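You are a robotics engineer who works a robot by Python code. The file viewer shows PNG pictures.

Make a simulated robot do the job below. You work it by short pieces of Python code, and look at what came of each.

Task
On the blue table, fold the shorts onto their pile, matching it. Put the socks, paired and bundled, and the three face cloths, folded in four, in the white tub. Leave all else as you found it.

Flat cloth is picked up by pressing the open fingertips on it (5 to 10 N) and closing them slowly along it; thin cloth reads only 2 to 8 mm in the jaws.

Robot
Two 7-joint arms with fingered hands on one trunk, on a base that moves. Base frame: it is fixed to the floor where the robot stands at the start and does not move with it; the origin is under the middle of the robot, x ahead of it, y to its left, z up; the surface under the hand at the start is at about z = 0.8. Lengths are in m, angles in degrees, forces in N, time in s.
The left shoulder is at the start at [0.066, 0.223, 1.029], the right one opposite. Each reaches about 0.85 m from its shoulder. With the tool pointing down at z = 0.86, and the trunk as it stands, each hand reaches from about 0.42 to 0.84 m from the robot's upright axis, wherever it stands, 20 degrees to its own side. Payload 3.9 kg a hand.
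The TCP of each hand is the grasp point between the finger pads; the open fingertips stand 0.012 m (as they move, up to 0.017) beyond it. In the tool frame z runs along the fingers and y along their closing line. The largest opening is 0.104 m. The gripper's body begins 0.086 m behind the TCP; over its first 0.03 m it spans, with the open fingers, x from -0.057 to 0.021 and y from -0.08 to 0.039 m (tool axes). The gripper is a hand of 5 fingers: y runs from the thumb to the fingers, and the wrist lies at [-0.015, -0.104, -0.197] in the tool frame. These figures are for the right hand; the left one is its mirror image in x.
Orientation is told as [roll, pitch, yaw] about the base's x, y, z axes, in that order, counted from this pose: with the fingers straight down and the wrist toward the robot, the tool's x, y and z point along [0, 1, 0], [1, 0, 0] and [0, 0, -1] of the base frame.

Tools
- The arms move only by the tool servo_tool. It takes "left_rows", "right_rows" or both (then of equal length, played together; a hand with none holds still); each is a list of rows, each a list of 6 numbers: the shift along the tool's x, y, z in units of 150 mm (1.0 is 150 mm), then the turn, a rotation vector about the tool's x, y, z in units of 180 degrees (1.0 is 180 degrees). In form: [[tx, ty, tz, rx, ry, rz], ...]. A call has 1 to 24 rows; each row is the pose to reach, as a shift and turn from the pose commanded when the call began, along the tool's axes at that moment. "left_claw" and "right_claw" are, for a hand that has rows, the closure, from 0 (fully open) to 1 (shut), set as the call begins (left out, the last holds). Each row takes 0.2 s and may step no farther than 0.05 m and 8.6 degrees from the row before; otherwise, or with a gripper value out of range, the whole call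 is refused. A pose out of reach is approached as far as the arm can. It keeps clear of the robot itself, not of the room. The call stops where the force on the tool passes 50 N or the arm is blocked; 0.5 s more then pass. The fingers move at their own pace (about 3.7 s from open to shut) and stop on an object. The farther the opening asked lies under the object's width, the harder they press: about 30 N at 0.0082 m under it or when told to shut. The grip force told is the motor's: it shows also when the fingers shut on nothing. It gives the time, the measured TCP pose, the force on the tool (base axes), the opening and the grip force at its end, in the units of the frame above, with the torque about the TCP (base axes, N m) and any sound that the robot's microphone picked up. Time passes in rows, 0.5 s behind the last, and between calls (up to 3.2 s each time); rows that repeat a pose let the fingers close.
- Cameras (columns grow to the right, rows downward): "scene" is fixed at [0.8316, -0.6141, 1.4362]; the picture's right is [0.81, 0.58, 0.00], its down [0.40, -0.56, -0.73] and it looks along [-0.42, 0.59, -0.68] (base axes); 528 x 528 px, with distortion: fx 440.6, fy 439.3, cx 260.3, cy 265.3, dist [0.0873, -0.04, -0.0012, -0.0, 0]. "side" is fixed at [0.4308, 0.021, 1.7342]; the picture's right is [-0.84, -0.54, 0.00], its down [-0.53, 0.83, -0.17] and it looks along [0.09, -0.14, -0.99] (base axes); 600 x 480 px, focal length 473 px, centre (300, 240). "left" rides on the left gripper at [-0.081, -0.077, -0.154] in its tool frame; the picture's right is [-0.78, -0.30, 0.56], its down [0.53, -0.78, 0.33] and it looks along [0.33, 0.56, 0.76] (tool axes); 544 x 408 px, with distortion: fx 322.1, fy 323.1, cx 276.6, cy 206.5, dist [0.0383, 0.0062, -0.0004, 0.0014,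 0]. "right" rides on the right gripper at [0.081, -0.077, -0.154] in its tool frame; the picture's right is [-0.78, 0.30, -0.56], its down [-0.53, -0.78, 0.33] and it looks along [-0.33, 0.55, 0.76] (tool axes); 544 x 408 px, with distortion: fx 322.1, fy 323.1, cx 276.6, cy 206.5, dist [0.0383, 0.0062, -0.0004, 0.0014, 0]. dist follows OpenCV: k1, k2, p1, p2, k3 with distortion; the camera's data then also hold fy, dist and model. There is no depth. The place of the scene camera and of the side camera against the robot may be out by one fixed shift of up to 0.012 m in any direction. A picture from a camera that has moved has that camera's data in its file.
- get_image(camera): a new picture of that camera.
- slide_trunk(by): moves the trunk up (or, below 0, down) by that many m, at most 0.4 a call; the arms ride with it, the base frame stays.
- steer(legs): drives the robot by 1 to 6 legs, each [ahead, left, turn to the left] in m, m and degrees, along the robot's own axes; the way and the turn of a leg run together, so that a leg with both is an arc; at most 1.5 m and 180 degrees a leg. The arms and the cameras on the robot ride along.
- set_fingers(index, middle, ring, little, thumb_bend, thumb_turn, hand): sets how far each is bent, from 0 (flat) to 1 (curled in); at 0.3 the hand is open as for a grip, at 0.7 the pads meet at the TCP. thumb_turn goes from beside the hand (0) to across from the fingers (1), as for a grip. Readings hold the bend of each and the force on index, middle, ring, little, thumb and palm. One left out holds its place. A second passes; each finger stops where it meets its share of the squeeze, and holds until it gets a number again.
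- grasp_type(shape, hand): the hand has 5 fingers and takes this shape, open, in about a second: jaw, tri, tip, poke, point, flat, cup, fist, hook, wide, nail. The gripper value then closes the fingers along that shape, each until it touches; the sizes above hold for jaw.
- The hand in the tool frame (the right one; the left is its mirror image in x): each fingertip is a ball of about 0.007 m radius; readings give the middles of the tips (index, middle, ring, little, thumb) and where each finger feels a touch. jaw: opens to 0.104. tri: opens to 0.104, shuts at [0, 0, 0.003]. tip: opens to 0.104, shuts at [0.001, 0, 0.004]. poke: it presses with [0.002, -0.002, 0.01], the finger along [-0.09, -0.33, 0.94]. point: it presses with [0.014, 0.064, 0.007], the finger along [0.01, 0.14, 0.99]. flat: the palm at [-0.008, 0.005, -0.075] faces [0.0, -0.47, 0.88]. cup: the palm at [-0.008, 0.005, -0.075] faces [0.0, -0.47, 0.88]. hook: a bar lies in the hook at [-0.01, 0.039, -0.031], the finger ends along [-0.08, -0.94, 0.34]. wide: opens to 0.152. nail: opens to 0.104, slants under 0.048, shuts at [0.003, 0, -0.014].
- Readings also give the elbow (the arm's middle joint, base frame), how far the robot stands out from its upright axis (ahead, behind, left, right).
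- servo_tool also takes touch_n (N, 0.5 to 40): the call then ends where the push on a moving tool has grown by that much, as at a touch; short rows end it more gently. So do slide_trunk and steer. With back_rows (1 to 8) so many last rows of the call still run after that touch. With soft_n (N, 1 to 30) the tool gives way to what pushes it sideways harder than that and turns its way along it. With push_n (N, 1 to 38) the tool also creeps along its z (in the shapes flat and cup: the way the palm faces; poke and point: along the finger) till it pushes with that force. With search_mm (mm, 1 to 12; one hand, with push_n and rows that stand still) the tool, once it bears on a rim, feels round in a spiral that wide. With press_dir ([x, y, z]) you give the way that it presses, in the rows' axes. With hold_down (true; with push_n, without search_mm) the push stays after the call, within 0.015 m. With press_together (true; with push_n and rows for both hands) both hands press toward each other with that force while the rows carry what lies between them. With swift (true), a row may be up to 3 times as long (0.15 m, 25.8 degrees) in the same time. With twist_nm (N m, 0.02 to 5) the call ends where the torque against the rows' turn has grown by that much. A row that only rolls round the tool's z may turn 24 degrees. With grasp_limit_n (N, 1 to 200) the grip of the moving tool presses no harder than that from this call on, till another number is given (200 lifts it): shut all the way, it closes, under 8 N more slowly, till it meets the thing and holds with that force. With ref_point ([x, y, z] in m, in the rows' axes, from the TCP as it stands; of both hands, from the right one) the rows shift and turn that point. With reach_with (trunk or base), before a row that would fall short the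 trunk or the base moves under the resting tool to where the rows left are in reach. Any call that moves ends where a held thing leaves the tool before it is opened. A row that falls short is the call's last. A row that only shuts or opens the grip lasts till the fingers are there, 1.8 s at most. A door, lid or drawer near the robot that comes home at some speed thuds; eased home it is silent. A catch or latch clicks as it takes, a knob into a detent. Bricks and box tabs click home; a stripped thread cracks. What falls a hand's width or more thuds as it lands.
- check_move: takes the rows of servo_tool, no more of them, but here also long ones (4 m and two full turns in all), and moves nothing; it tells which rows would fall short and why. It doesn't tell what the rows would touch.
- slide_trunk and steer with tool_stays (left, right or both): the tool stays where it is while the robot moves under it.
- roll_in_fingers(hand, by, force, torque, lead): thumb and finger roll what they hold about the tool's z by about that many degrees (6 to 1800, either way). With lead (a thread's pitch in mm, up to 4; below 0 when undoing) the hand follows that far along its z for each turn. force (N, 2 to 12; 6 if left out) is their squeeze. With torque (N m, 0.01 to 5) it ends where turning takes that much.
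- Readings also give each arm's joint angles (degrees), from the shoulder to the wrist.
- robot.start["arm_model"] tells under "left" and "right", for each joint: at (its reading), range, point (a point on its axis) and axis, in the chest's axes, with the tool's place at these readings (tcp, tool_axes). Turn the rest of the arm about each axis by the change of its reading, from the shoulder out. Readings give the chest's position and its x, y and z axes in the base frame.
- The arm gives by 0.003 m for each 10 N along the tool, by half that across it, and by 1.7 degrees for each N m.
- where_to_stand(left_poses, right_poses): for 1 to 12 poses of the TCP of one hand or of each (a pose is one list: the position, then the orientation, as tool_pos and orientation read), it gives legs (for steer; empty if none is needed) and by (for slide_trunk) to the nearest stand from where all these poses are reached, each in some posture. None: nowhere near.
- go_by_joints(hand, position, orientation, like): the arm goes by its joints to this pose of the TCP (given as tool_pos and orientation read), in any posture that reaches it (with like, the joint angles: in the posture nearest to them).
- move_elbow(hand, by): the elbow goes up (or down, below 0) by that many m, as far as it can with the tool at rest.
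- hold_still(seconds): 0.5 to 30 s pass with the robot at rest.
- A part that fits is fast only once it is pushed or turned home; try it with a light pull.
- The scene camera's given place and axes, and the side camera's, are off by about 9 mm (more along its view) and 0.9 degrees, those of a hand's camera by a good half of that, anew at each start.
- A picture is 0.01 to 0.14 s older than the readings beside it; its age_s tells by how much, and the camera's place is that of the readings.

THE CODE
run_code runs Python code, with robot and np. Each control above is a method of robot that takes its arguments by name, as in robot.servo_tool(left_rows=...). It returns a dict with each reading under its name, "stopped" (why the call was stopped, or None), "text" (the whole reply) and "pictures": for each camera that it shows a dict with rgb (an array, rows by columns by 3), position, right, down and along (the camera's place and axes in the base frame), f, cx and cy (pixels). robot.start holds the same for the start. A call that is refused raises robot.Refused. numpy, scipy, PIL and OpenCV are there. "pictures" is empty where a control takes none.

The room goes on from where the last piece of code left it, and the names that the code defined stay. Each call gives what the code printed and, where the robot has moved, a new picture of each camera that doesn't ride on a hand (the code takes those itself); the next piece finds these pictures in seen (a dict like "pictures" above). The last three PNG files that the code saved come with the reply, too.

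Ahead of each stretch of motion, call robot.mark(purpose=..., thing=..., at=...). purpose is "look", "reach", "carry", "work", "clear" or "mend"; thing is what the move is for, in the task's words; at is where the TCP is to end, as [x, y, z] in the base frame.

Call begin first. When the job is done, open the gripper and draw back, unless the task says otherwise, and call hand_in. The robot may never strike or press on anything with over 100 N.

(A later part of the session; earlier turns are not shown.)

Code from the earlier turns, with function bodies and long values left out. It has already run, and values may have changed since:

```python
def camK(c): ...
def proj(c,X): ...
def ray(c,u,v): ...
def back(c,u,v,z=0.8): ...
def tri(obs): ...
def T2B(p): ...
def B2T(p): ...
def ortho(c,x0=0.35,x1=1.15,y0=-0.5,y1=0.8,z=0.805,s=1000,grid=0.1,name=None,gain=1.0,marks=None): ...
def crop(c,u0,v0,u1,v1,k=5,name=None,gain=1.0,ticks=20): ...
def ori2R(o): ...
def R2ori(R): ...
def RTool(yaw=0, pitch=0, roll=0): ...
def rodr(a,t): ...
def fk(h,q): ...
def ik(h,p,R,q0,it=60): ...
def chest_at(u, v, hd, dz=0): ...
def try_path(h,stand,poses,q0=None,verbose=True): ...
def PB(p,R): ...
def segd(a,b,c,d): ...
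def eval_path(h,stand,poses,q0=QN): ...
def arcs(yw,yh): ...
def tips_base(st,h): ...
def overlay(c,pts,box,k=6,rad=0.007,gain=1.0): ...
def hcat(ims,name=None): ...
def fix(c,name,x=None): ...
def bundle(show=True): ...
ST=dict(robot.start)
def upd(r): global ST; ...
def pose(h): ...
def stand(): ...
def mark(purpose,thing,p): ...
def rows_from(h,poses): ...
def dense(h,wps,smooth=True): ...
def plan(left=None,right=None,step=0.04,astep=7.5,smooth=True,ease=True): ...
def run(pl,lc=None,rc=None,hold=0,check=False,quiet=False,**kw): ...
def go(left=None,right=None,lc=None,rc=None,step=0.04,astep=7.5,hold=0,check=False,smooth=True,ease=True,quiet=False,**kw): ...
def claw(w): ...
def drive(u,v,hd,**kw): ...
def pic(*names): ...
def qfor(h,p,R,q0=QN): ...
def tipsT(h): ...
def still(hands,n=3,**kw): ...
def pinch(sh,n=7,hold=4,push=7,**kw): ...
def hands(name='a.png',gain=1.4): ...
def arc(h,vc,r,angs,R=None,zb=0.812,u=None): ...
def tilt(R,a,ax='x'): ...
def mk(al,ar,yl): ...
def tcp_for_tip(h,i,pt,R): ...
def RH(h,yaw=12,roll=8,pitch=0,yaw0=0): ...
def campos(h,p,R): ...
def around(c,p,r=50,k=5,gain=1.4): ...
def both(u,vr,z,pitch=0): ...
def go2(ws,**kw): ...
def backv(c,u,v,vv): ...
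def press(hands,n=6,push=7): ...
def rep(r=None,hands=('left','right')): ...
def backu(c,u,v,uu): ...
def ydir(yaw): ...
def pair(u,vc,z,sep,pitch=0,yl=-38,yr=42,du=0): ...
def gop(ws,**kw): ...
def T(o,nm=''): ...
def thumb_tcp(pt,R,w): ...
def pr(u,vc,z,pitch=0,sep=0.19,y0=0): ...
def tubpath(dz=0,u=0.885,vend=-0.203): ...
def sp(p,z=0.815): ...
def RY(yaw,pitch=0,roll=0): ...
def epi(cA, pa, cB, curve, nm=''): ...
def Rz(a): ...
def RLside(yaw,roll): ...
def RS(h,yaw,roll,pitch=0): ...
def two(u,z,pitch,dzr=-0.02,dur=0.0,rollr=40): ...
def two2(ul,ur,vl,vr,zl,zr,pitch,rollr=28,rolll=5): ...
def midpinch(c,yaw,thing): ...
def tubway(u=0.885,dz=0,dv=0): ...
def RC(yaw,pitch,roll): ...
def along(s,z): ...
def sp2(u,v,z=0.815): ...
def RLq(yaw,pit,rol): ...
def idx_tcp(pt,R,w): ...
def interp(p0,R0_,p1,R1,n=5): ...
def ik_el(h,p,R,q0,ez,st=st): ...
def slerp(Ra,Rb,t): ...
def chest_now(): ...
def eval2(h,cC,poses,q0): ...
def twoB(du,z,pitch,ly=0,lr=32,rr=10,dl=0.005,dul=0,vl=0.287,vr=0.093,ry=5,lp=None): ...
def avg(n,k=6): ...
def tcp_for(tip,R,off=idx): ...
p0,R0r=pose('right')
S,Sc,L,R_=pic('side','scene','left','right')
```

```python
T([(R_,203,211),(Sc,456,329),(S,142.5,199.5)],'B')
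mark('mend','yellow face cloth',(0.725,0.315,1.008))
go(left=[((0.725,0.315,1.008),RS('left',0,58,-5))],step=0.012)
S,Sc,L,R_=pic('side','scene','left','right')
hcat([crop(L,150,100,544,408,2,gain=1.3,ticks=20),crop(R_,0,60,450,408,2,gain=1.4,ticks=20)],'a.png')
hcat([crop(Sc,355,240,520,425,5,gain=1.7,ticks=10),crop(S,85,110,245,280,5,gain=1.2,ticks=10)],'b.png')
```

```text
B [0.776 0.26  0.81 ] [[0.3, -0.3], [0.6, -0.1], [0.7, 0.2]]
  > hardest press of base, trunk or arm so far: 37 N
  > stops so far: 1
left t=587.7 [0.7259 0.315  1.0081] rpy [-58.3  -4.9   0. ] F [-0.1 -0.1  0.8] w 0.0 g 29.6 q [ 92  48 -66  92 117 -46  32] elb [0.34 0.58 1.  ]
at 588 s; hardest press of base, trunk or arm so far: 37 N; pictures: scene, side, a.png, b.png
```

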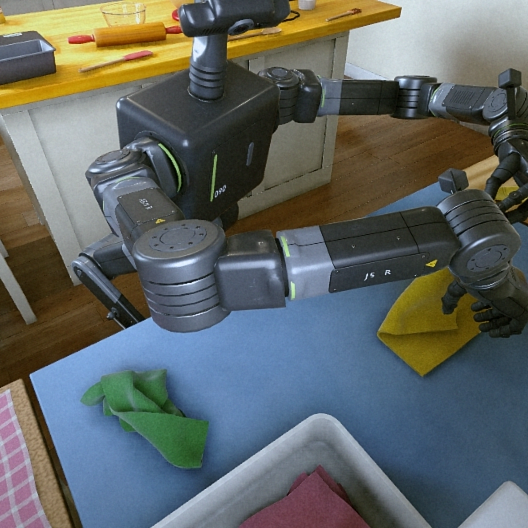

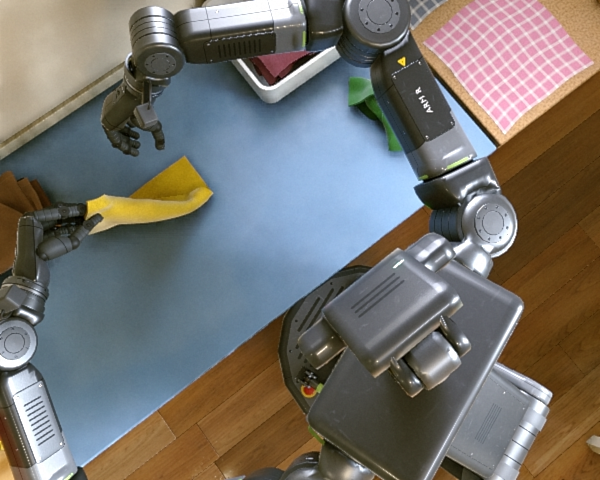

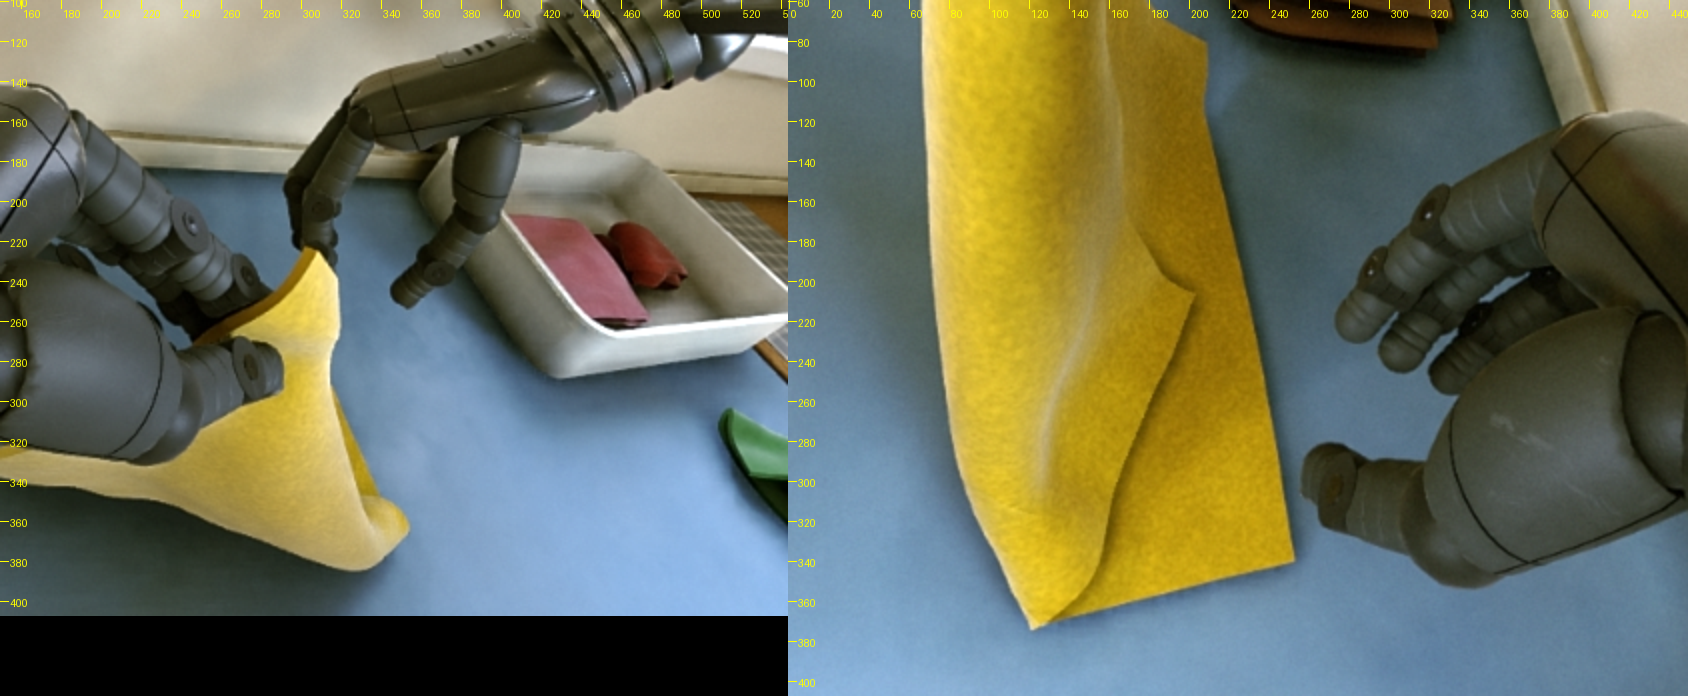

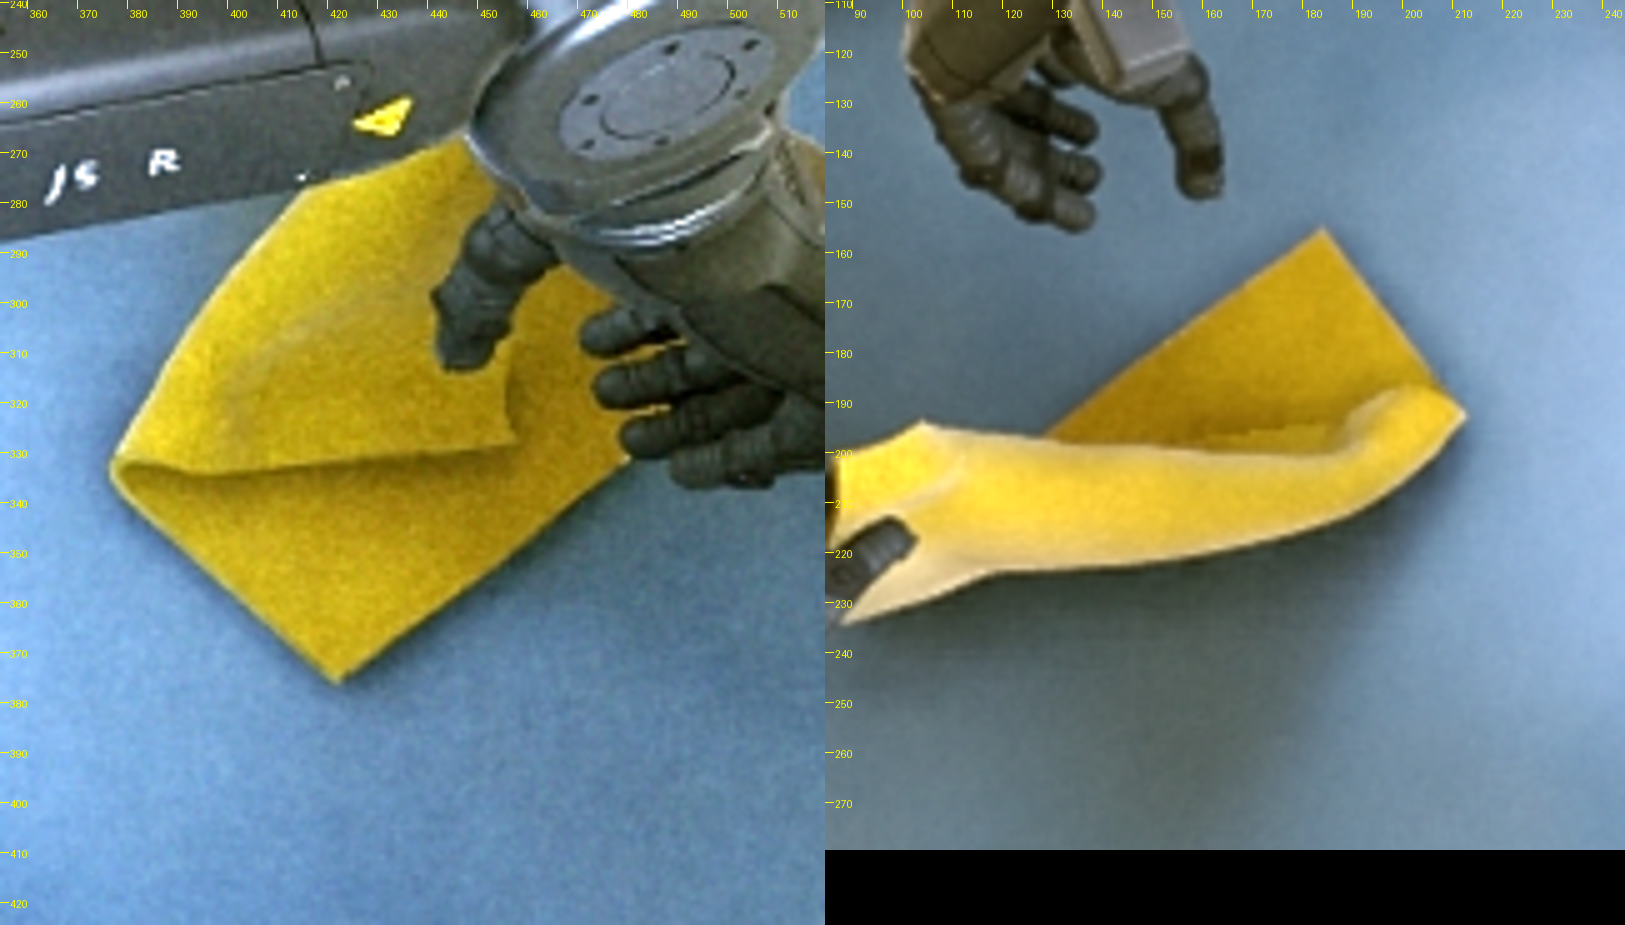

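```python
B_=T([(R_,203.5,206),(Sc,458,328)],'B')
ed=[(458,328),(455.5,321),(455.8,314),(457,306),(459,295),(462,280)]
for px in [(190,197),(180,184),(172,172),(168,150)]:
    epi(R_,px,Sc,ed,'edge %s'%(px,))
ed2=[(458,328),(440,329.5),(415,333),(395,334),(380,332)]
for px in [(196,225),(188,243),(176,270),(166,298),(160,325)]:
    epi(R_,px,Sc,ed2,'right %s'%(px,))
T([(R_,252.5,340),(Sc,422.5,376),(S,184,155)],'C')
crop(R_,110,100,260,300,6,name='a.png',gain=1.5,ticks=10)
```

```text
B [0.777 0.265 0.809] [[-0.4, 0.4], [0.3, -0.0]]
edge (190, 197) [0.767 0.281 0.794] err 0.0 [457.2 325.9]
edge (180, 184) [0.756 0.271 0.849] err 0.0 [457.3 304.3]
edge (172, 172) [0.75  0.279 0.856] err 0.2 [458.5 297.8]
edge (168, 150) [0.747 0.272 0.901] err 1.8 [462. 280.]
right (196, 225) [0.768 0.247 0.811] err 0.5 [448.1 328.8]
right (188, 243) [0.759 0.231 0.81 ] err 0.5 [437.5 329.8]
right (176, 270) [0.747 0.21  0.808] err 0.4 [423.8 331.8]
right (166, 298) [0.737 0.188 0.809] err 0.3 [411.  333.2]
right (160, 325) [0.731 0.168 0.816] err 0.5 [401.  333.7]
C [0.804 0.141 0.803] [[1.0, 0.3], [0.7, -0.1], [0.6, 0.5]]
at 588 s; hardest press of base, trunk or arm so far: 37 N; pictures: a.png
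```

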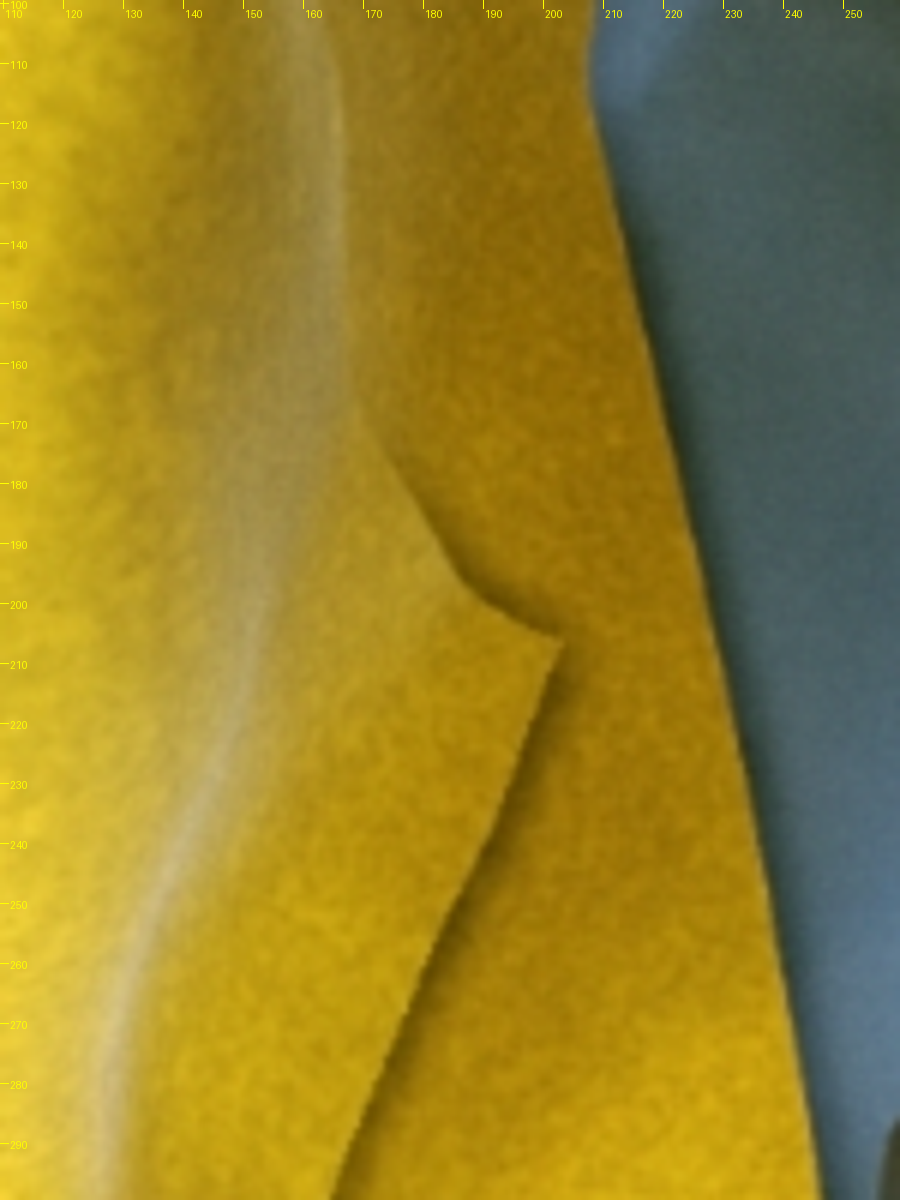

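```python
Rb=RS('right',108,28,6)
G=np.array([0.739,0.262,0.833]);pre=G+np.array([0.024,0.044,0.002])
qr=np.array(ST['right_joint angles'])
wr=[((0.805,0.275,0.895),RS('right',90,20,4)),((0.785,0.312,0.85),Rb),(pre,Rb)]
m,P_,qs=eval2('right',chest_now(),[pose('right')]+wr+[(G,Rb)],qr);print(m,None if qs is None else np.round(qs))
go(right=wr,check=True)
```

```text
-4.9054643232849555 None
right hand would fall short: row 6, 7, 8, 9 (row 6: the arm is stretched; short by 0.021 m and 6.0 degrees; the last pose is in reach with the trunk moved by -0.1 m; with reach_with the robot looks for a place from which the rows are in reach)
right fingertips at the last pose, as now bent (base frame): [[0.815, 0.052, 0.832], [0.83, 0.051, 0.824], [0.847, 0.051, 0.819], [0.866, 0.053, 0.823], [0.819, 0.007, 0.835]]
at 588 s; hardest press of base, trunk or arm so far: 37 N; pictures: scene, side
```

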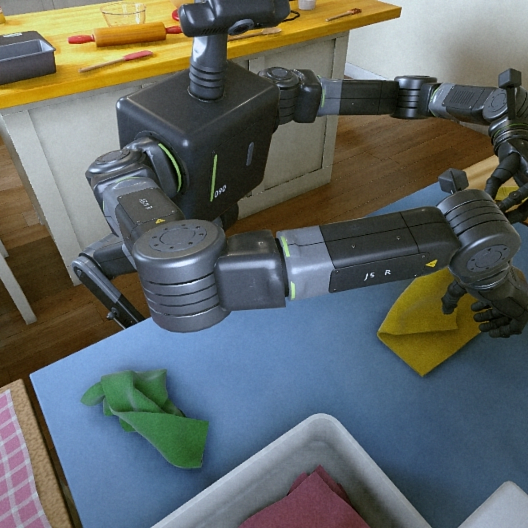

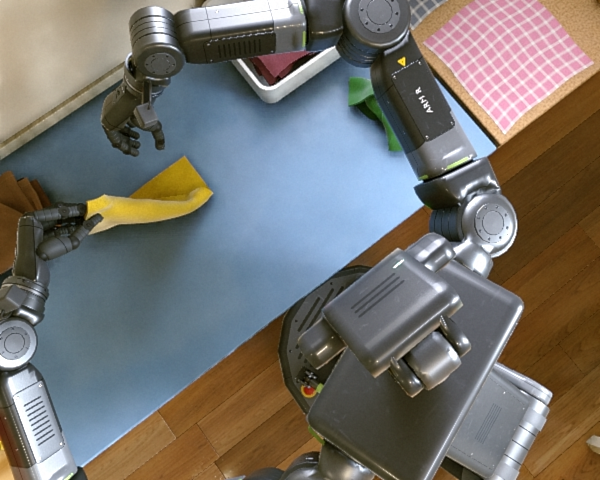

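```python
Rb=RS('right',102,20,-4)
G=np.array([0.739,0.262,0.833]);pre=G+np.array([0.023,0.042,0.002])
wr=[((0.797,0.262,0.895),RS('right',88,12,-6)),((0.782,0.302,0.852),RS('right',100,14,-6)),(pre,Rb)]
m,P_,qs=eval2('right',chest_now(),[pose('right')]+wr+[(G,Rb)],qr);print(m,None if qs is None else np.round(qs))
if m>3:
    mark('mend','yellow face cloth',G)
    go(right=wr,rc=claw(0.036),step=0.025)
    print(tipsT('right'))
    S,Sc,L,R_=pic('side','scene','left','right')
    hcat([crop(R_,100,120,400,408,3,gain=1.5,ticks=20),crop(Sc,400,260,520,380,7,gain=1.7,ticks=10)],'a.png')
```

```text
10.05494676559719 [[108.  31. -83.  76. 101. -71.  14.]
 [ 95.  18. -67.  59. 104. -72. -28.]
 [ 92.   4. -62.  38. 103. -80. -47.]
 [ 92.  -1. -60.  30. 103. -86. -49.]
 [ 86.  12. -60.  55. 104. -84. -38.]]
  > hardest press of base, trunk or arm so far: 37 N
  > stops so far: 1
right t=590.8 [0.7626 0.3032 0.8349] rpy [ 20.1  -4.  101.8] F [ 0.2  0.8 -0.4] w 0.0342 g 0.1 q [ 97   2 -81  31 124 -80 -50] elb [ 0.65 -0.01  1.01]
[[0.7507319  0.3258892  0.83406645]
 [0.76598741 0.32978024 0.82994584]
 [0.78186843 0.33489995 0.82622406]
 [0.8005415  0.33871151 0.83321039]
 [0.7672362  0.27821636 0.83003175]]
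at 591 s; hardest press of base, trunk or arm so far: 37 N; pictures: scene, side, a.png
```

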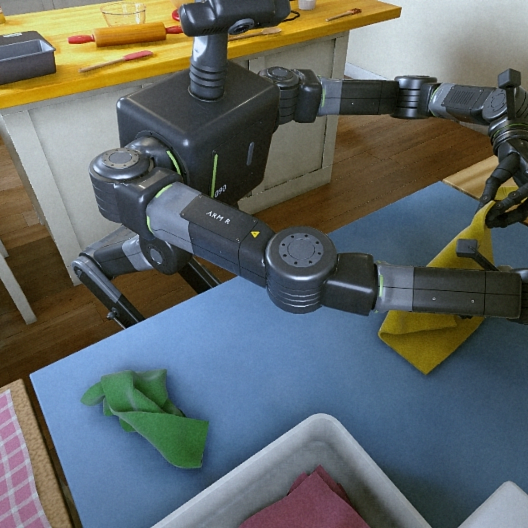

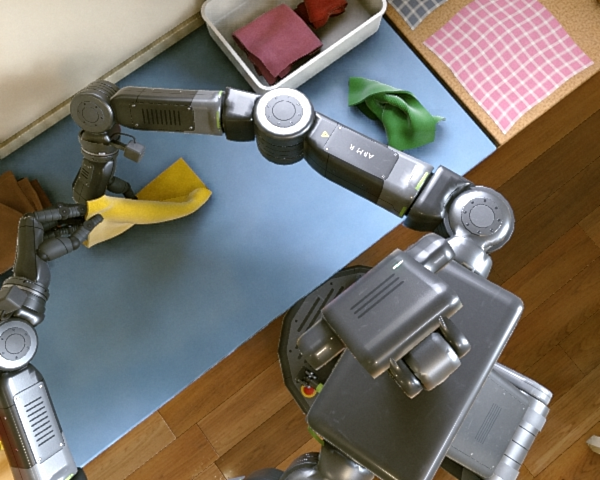

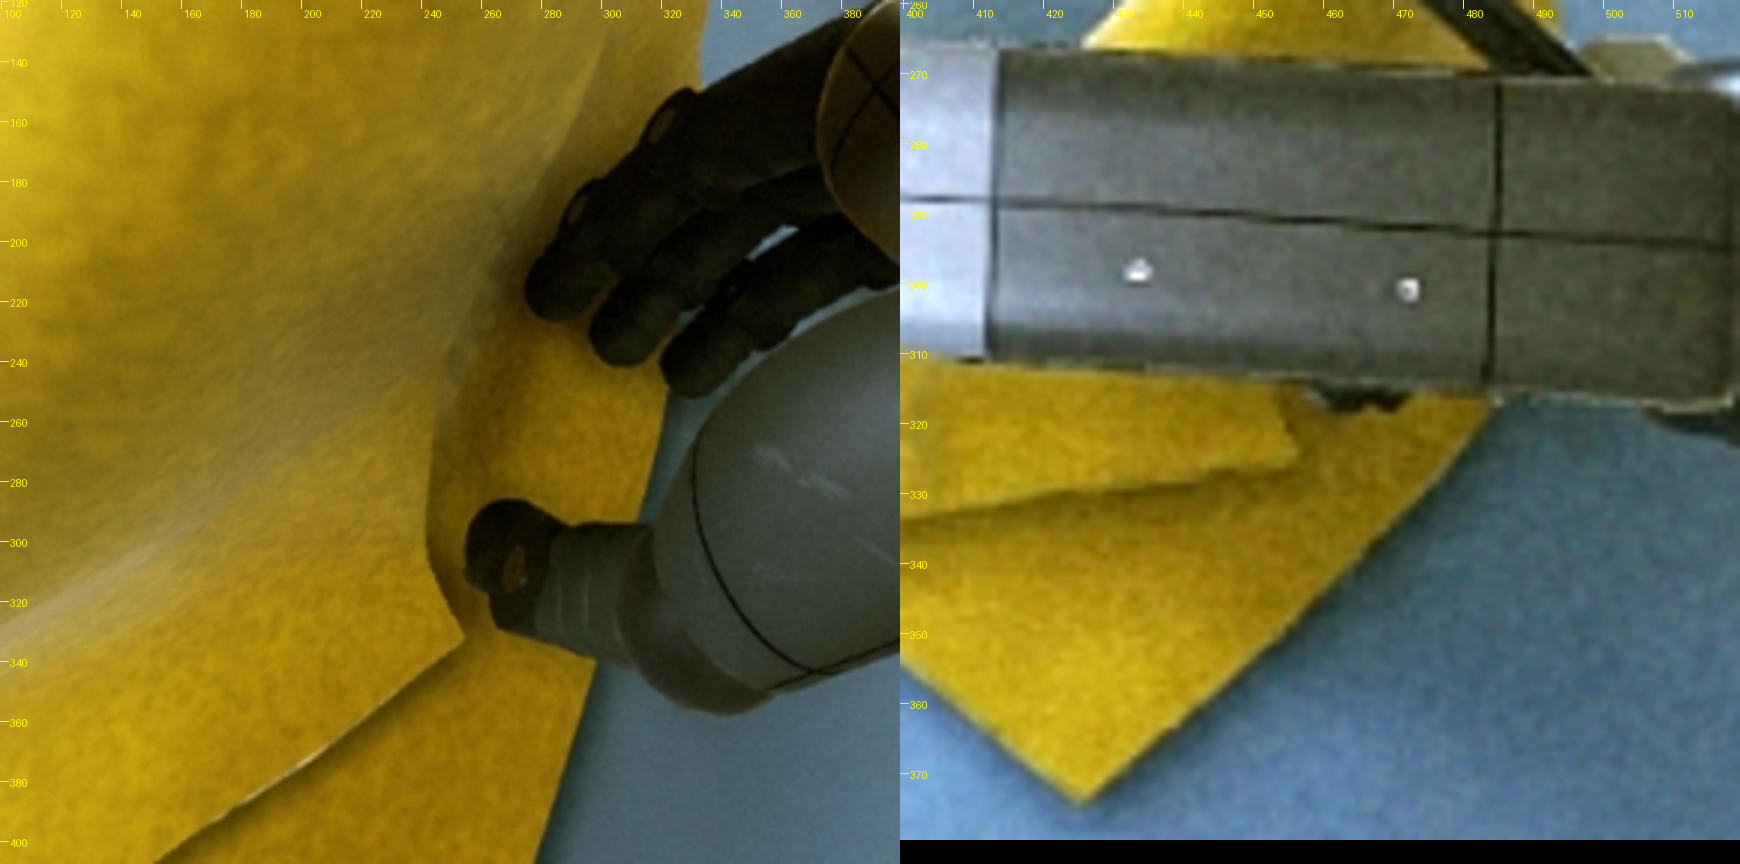

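```python
B_=T([(R_,254,332),(Sc,457,326)],'B');print(B2T(back(R_,242,305,0.812)))
G=np.array([0.737,0.266,0.833])
mark('mend','yellow face cloth',G)
go(right=[(G,Rb)],step=0.01,touch_n=5)
print(tipsT('right'))
S,Sc,L,R_=pic('side','scene','left','right')
hcat([crop(R_,100,120,400,408,3,gain=1.7,ticks=20),crop(Sc,400,260,520,380,7,gain=1.7,ticks=10)],'a.png')
```

```text
B [0.77  0.272 0.803] [[0.1, -0.0], [-0.0, -0.0]]
[0.75668735 0.27788435 0.812     ]
  > hardest press of base, trunk or arm so far: 37 N
  > stops so far: 1
right t=593.2 [0.7368 0.2653 0.8335] rpy [ 20.1  -4.1 101.8] F [0.4 1.1 0. ] w 0.0342 g 0.1 q [ 96  15 -84  56 125 -73 -42] elb [ 0.67 -0.09  1.  ]
[[0.72490463 0.28796465 0.83270942]
 [0.74015866 0.29186272 0.82859001]
 [0.75603836 0.29698879 0.82487133]
 [0.77471392 0.30078842 0.83185748]
 [0.74140746 0.24029878 0.82858738]]
at 593 s; hardest press of base, trunk or arm so far: 37 N; pictures: scene, side, a.png
```

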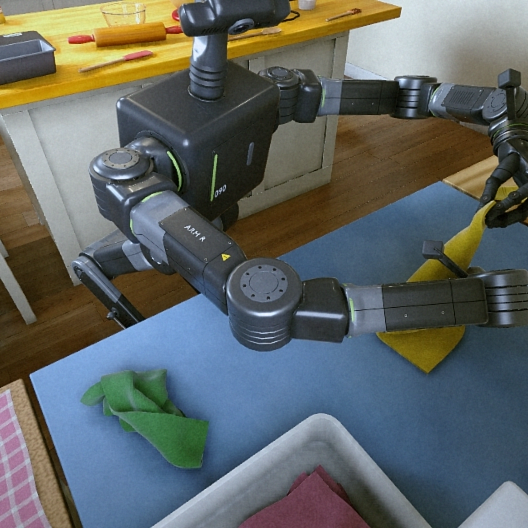

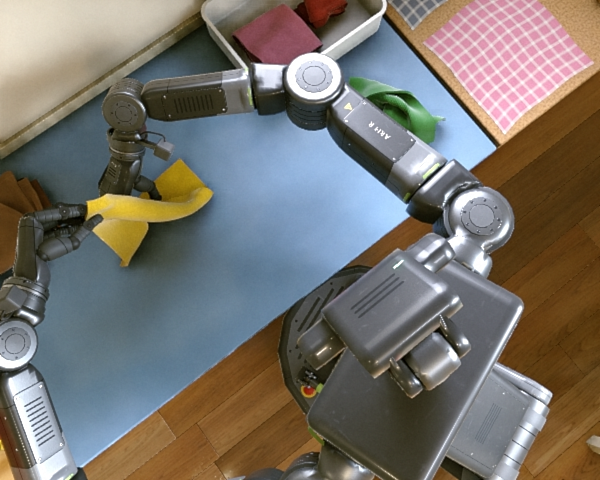

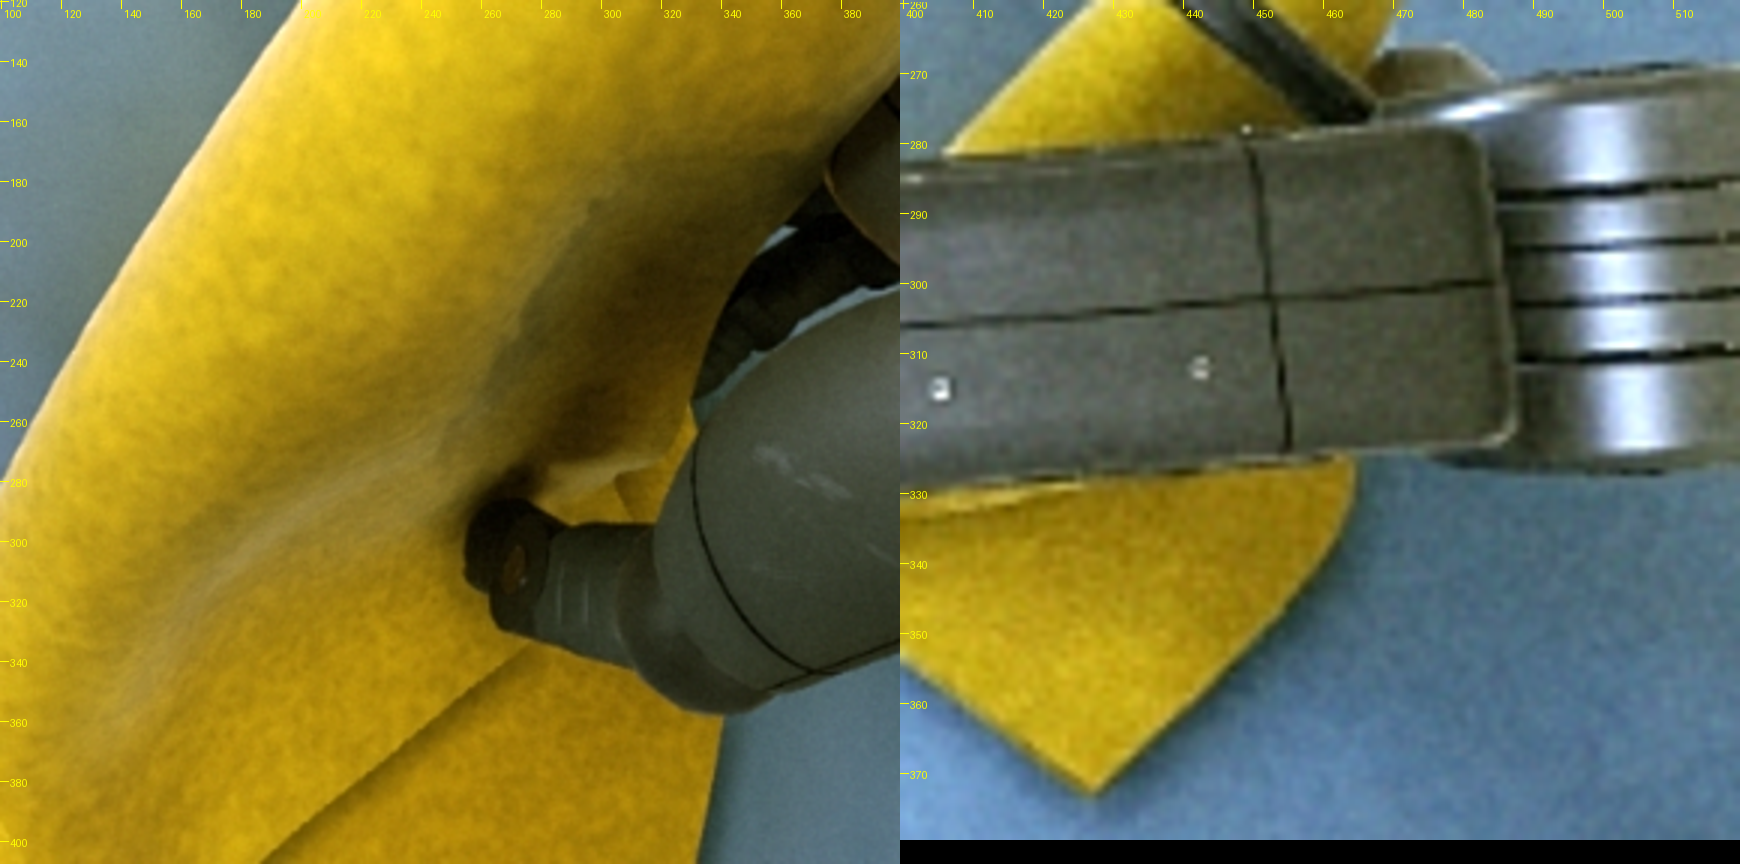

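```python
pinch({'right':(0,0,0)},n=1,hold=1,push=0)
mark('mend','yellow face cloth',(0.765,0.215,0.89))
go(right=[((0.75,0.245,0.86),RS('right',90,18,-4)),((0.765,0.21,0.895),RS('right',62,16,-6))],step=0.018)
S,Sc,L,R_=pic('side','scene','left','right')
hcat([crop(L,150,100,544,408,2,gain=1.3,ticks=20),crop(R_,0,60,450,408,2,gain=1.4,ticks=20)],'a.png')
print(np.linalg.norm(pose('left')[0]-pose('right')[0]))
```

```text
> hardest press of base, trunk or arm so far: 37 N
  > stops so far: 1
right t=595.5 [0.7368 0.2654 0.8336] rpy [ 20.1  -4.1 101.8] F [0.4 1.2 0.2] w 0.0 g 30.7 q [ 96  15 -84  56 125 -73 -42] elb [ 0.67 -0.09  1.  ]
  > hardest press of base, trunk or arm so far: 37 N
  > stops so far: 1
right t=598.0 [0.7648 0.2108 0.8943] rpy [16.1 -6.1 62.4] F [ 0.2  1.1 -0.3] w 0.0 g 29.8 q [110  38 -95  92 103 -44  13] elb [ 0.66 -0.22  1.07]
0.15855910569878975
at 599 s; hardest press of base, trunk or arm so far: 37 N; pictures: scene, side, a.png
```

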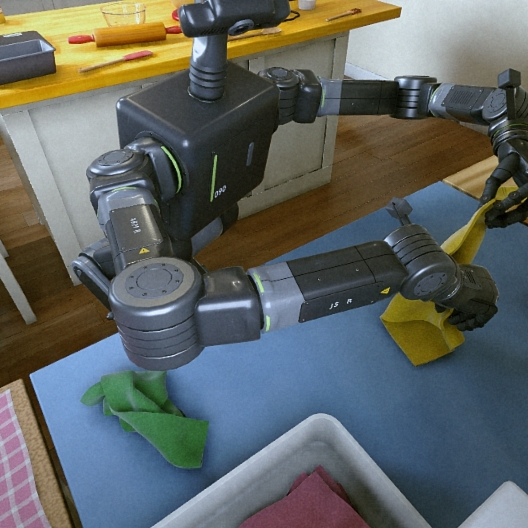

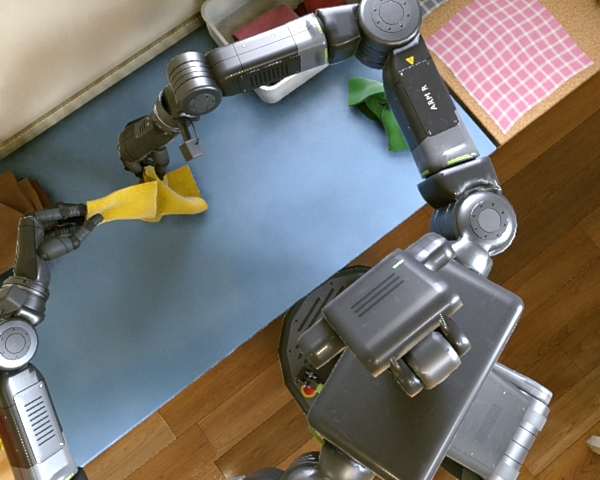

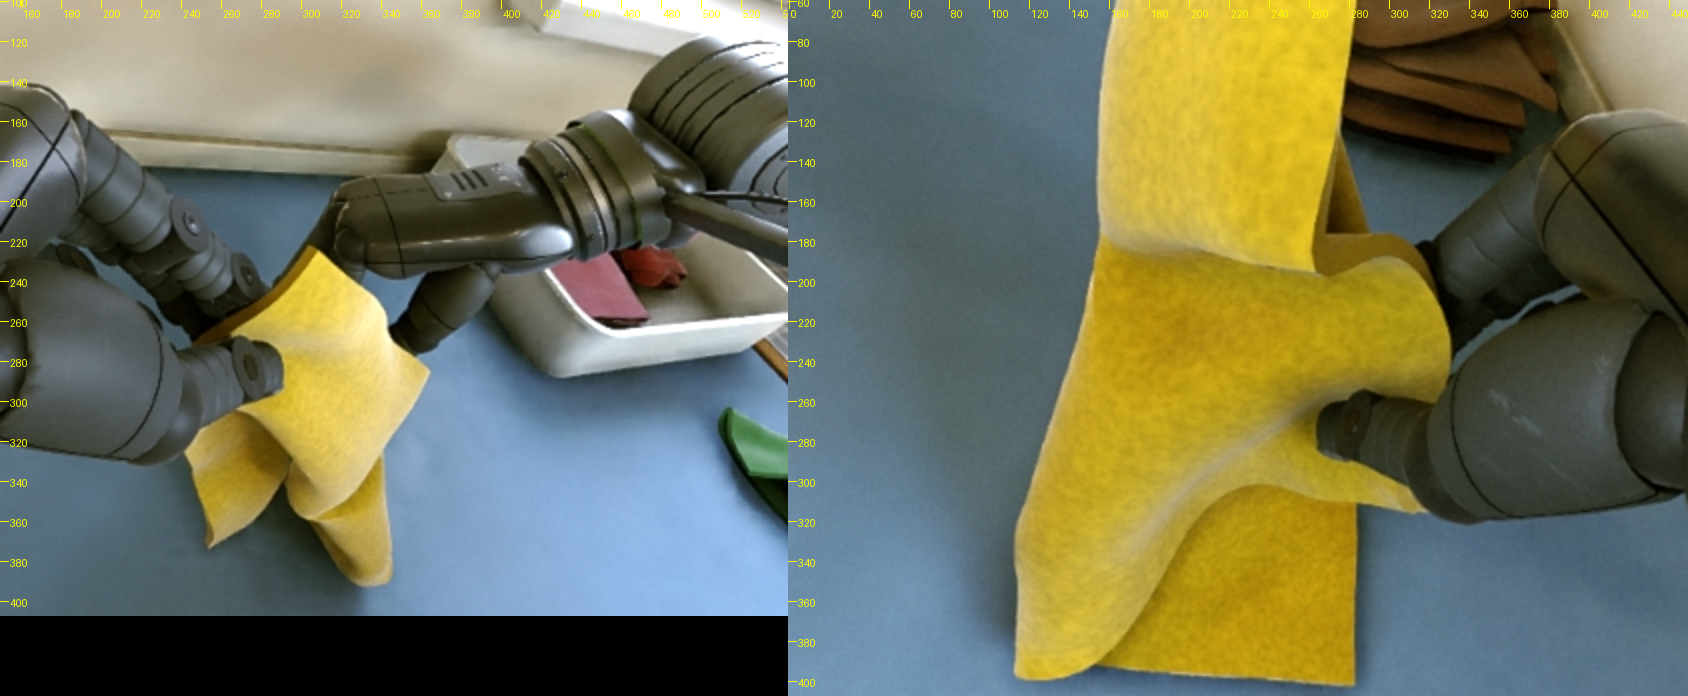

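```python
ws=[(((0.745,0.305,1.03),RS('left',0,60,-6)),((0.775,0.16,0.965),RS('right',40,12,-8))),
    (((0.77,0.295,1.05),RS('left',0,62,-8)),((0.78,0.115,1.03),RS('right',22,8,-10))),
    (((0.79,0.292,1.058),RS('left',0,62,-8)),((0.79,0.107,1.06),RS('right',14,5,-10)))]
ws=[((np.array(a[0]),a[1]),(np.array(b[0]),b[1])) for a,b in ws]
print([round(np.linalg.norm(a[0]-b[0]),3) for a,b in ws])
ql=np.array(ST['left_joint angles']);qr=np.array(ST['right_joint angles'])
ms=[eval2(h,chest_now(),[pose(h)]+[w[i] for w in ws],q0)[0] for h,i,q0 in [('left',0,ql),('right',1,qr)]];print(ms)
mark('mend','yellow face cloth',ws[-1][1][0])
if min(ms)>2: r=gop(ws,step=0.022,astep=6)
```

```text
[np.float64(0.162), np.float64(0.181), np.float64(0.185)]
[np.float64(49.57197839848554), np.float64(28.09537387553428)]
  > hardest press of base, trunk or arm so far: 37 N
  > stops so far: 1
left t=601.2 [0.7905 0.2916 1.0578] rpy [-61.7  -8.   -0. ] F [-0.1 -1.6  0.9] w 0.0 g 29.6 q [ 97  35 -65  76 119 -47  28] elb [0.4  0.54 1.02]
right t=601.2 [0.7902 0.1076 1.0604] rpy [  4.5 -10.2  13.9] F [ 0.   2.2 -0.8] w 0.0 g 29.9 q [ 142   41 -104  105   79  -75   73] elb [ 0.6  -0.25  1.2 ]
at 601 s; hardest press of base, trunk or arm so far: 37 N; pictures: scene, side
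```

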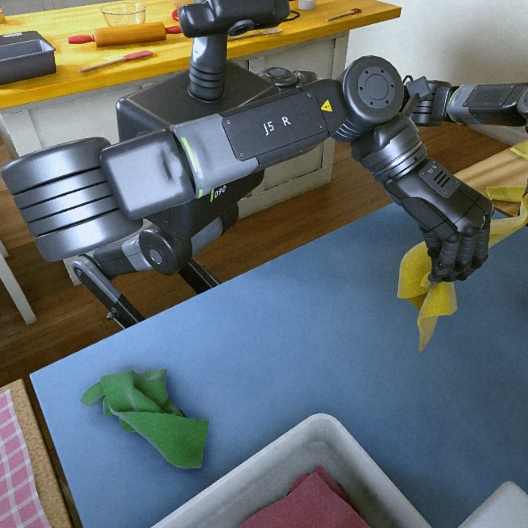

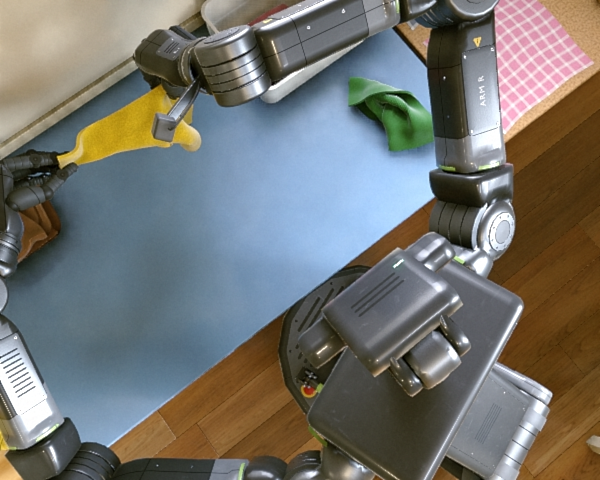

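```python
S,Sc,L,R_=pic('side','scene','left','right')
hcat([crop(S,40,40,250,250,4,gain=1.2),crop(Sc,348,170,528,400,4,gain=1.4)],'a.png')
hcat([crop(L,150,100,544,408,2,gain=1.2,ticks=20),crop(R_,0,100,450,408,2,gain=1.3,ticks=20)],'b.png')
```

```text
at 603 s; hardest press of base, trunk or arm so far: 37 N; pictures: a.png, b.png
```

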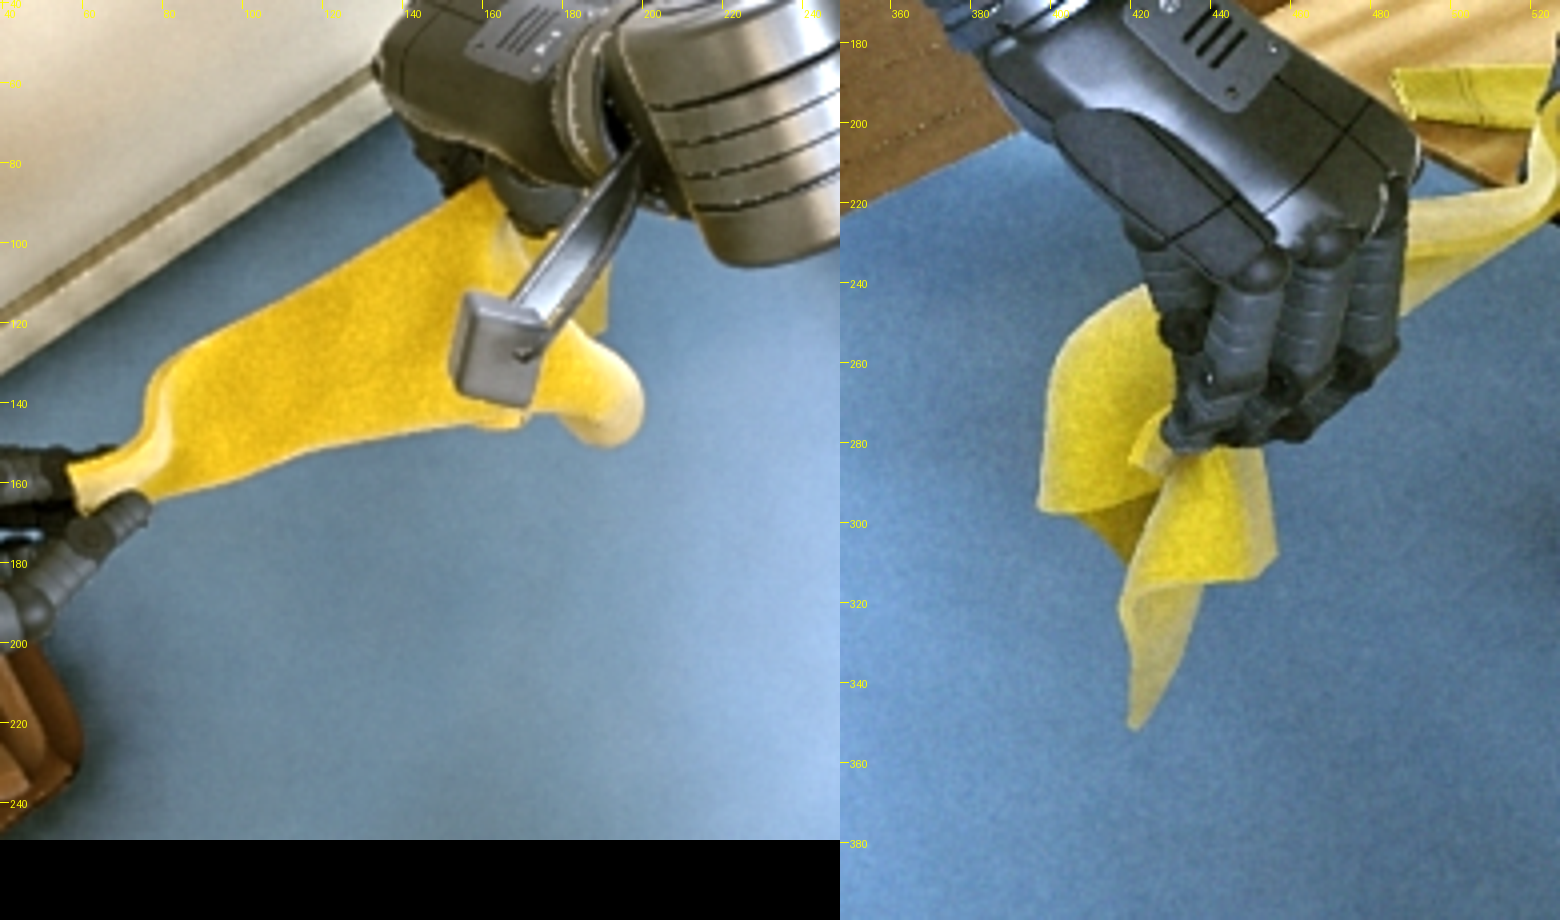

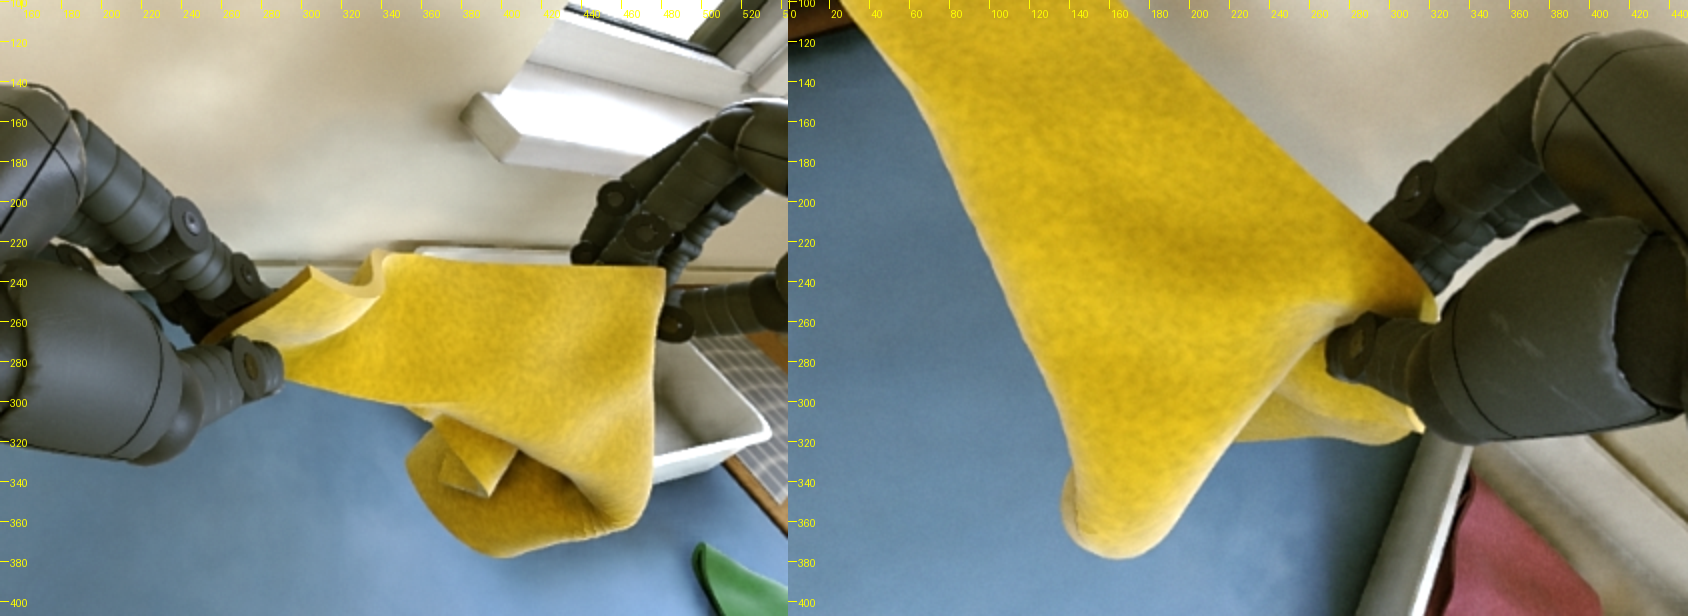

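```python
ws=[(((0.795,0.285,1.12),RS('left',3,58,-8)),((0.782,0.135,1.03),RS('right',5,28,-6))),
    (((0.80,0.275,1.182),RS('left',8,52,-8)),((0.775,0.198,1.02),RS('right',-5,55,0)))]
ws=[((np.array(a[0]),a[1]),(np.array(b[0]),b[1])) for a,b in ws]
print([round(np.linalg.norm(a[0]-b[0]),3) for a,b in ws])
ql=np.array(ST['left_joint angles']);qr=np.array(ST['right_joint angles'])
ms=[eval2(h,chest_now(),[pose(h)]+[w[i] for w in ws],q0)[0] for h,i,q0 in [('left',0,ql),('right',1,qr)]];print(ms)
mark('mend','yellow face cloth',ws[-1][1][0])
if min(ms)>2:
    r=gop(ws,step=0.025,astep=6.5)
    p0,R0r=pose('right')
    go(right=[(p0+np.array([0,-0.003,0]),R0r)],rc=claw(0.055),hold=8,quiet=True)
    go(right=[((0.775,0.135,1.015),RS('right',-5,62,0))],step=0.015)
```

```text
[np.float64(0.175), np.float64(0.181)]
[np.float64(46.68214642453316), np.float64(26.729442848151393)]
  > hardest press of base, trunk or arm so far: 37 N
  > stops so far: 1
left t=605.9 [0.7994 0.2752 1.1825] rpy [-51.9  -7.8   7.9] F [-0.   0.1  0.3] w 0.0 g 30.0 q [119  29 -72  70 108 -54  47] elb [0.41 0.51 1.13]
right t=605.9 [0.7738 0.1973 1.0208] rpy [54.9  0.1 -4.8] F [ 0.2  0.7 -0.1] w 0.0 g 30.2 q [122  46 -97 117  52 -53 134] elb [ 0.63 -0.27  1.12]
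  > hardest press of base, trunk or arm so far: 37 N
  > stops so far: 1
right t=610.0 [0.7753 0.135  1.0147] rpy [62.3  0.  -5.1] F [ 0.6  0.8 -0.2] w 0.0551 g 0.0 q [118  61 -97 125  45 -45 136] elb [ 0.6  -0.34  1.08]
at 610 s; hardest press of base, trunk or arm so far: 37 N; pictures: scene, side
```

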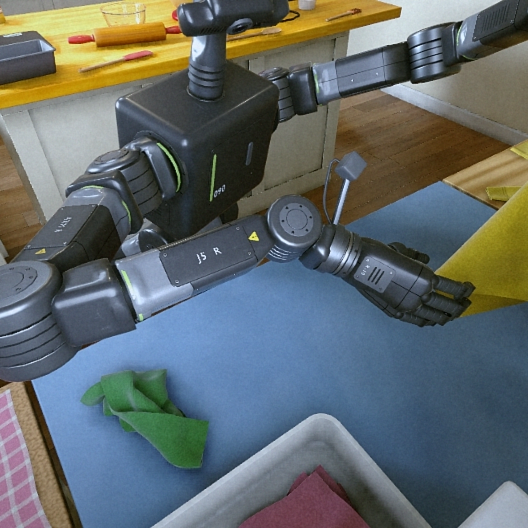

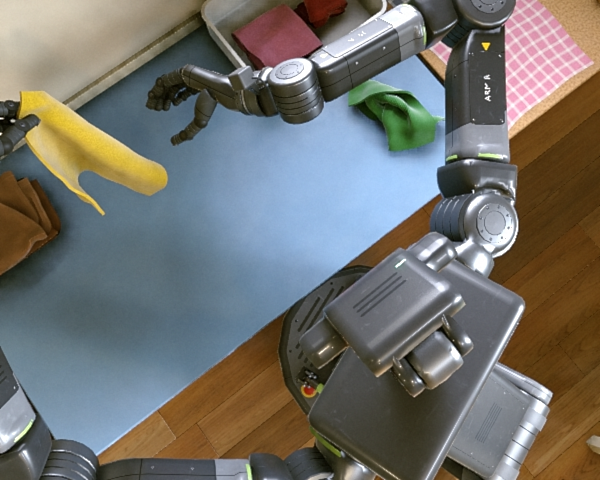

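```python
S,Sc,L,R_=pic('side','scene','left','right')
hcat([crop(S,20,40,230,250,4,gain=1.2),crop(Sc,348,130,528,380,4,gain=1.4)],'a.png')
hcat([crop(L,150,100,544,408,2,gain=1.2,ticks=20),crop(R_,0,60,450,408,2,gain=1.3,ticks=20)],'b.png')
```

```text
at 611 s; hardest press of base, trunk or arm so far: 37 N; pictures: a.png, b.png
```

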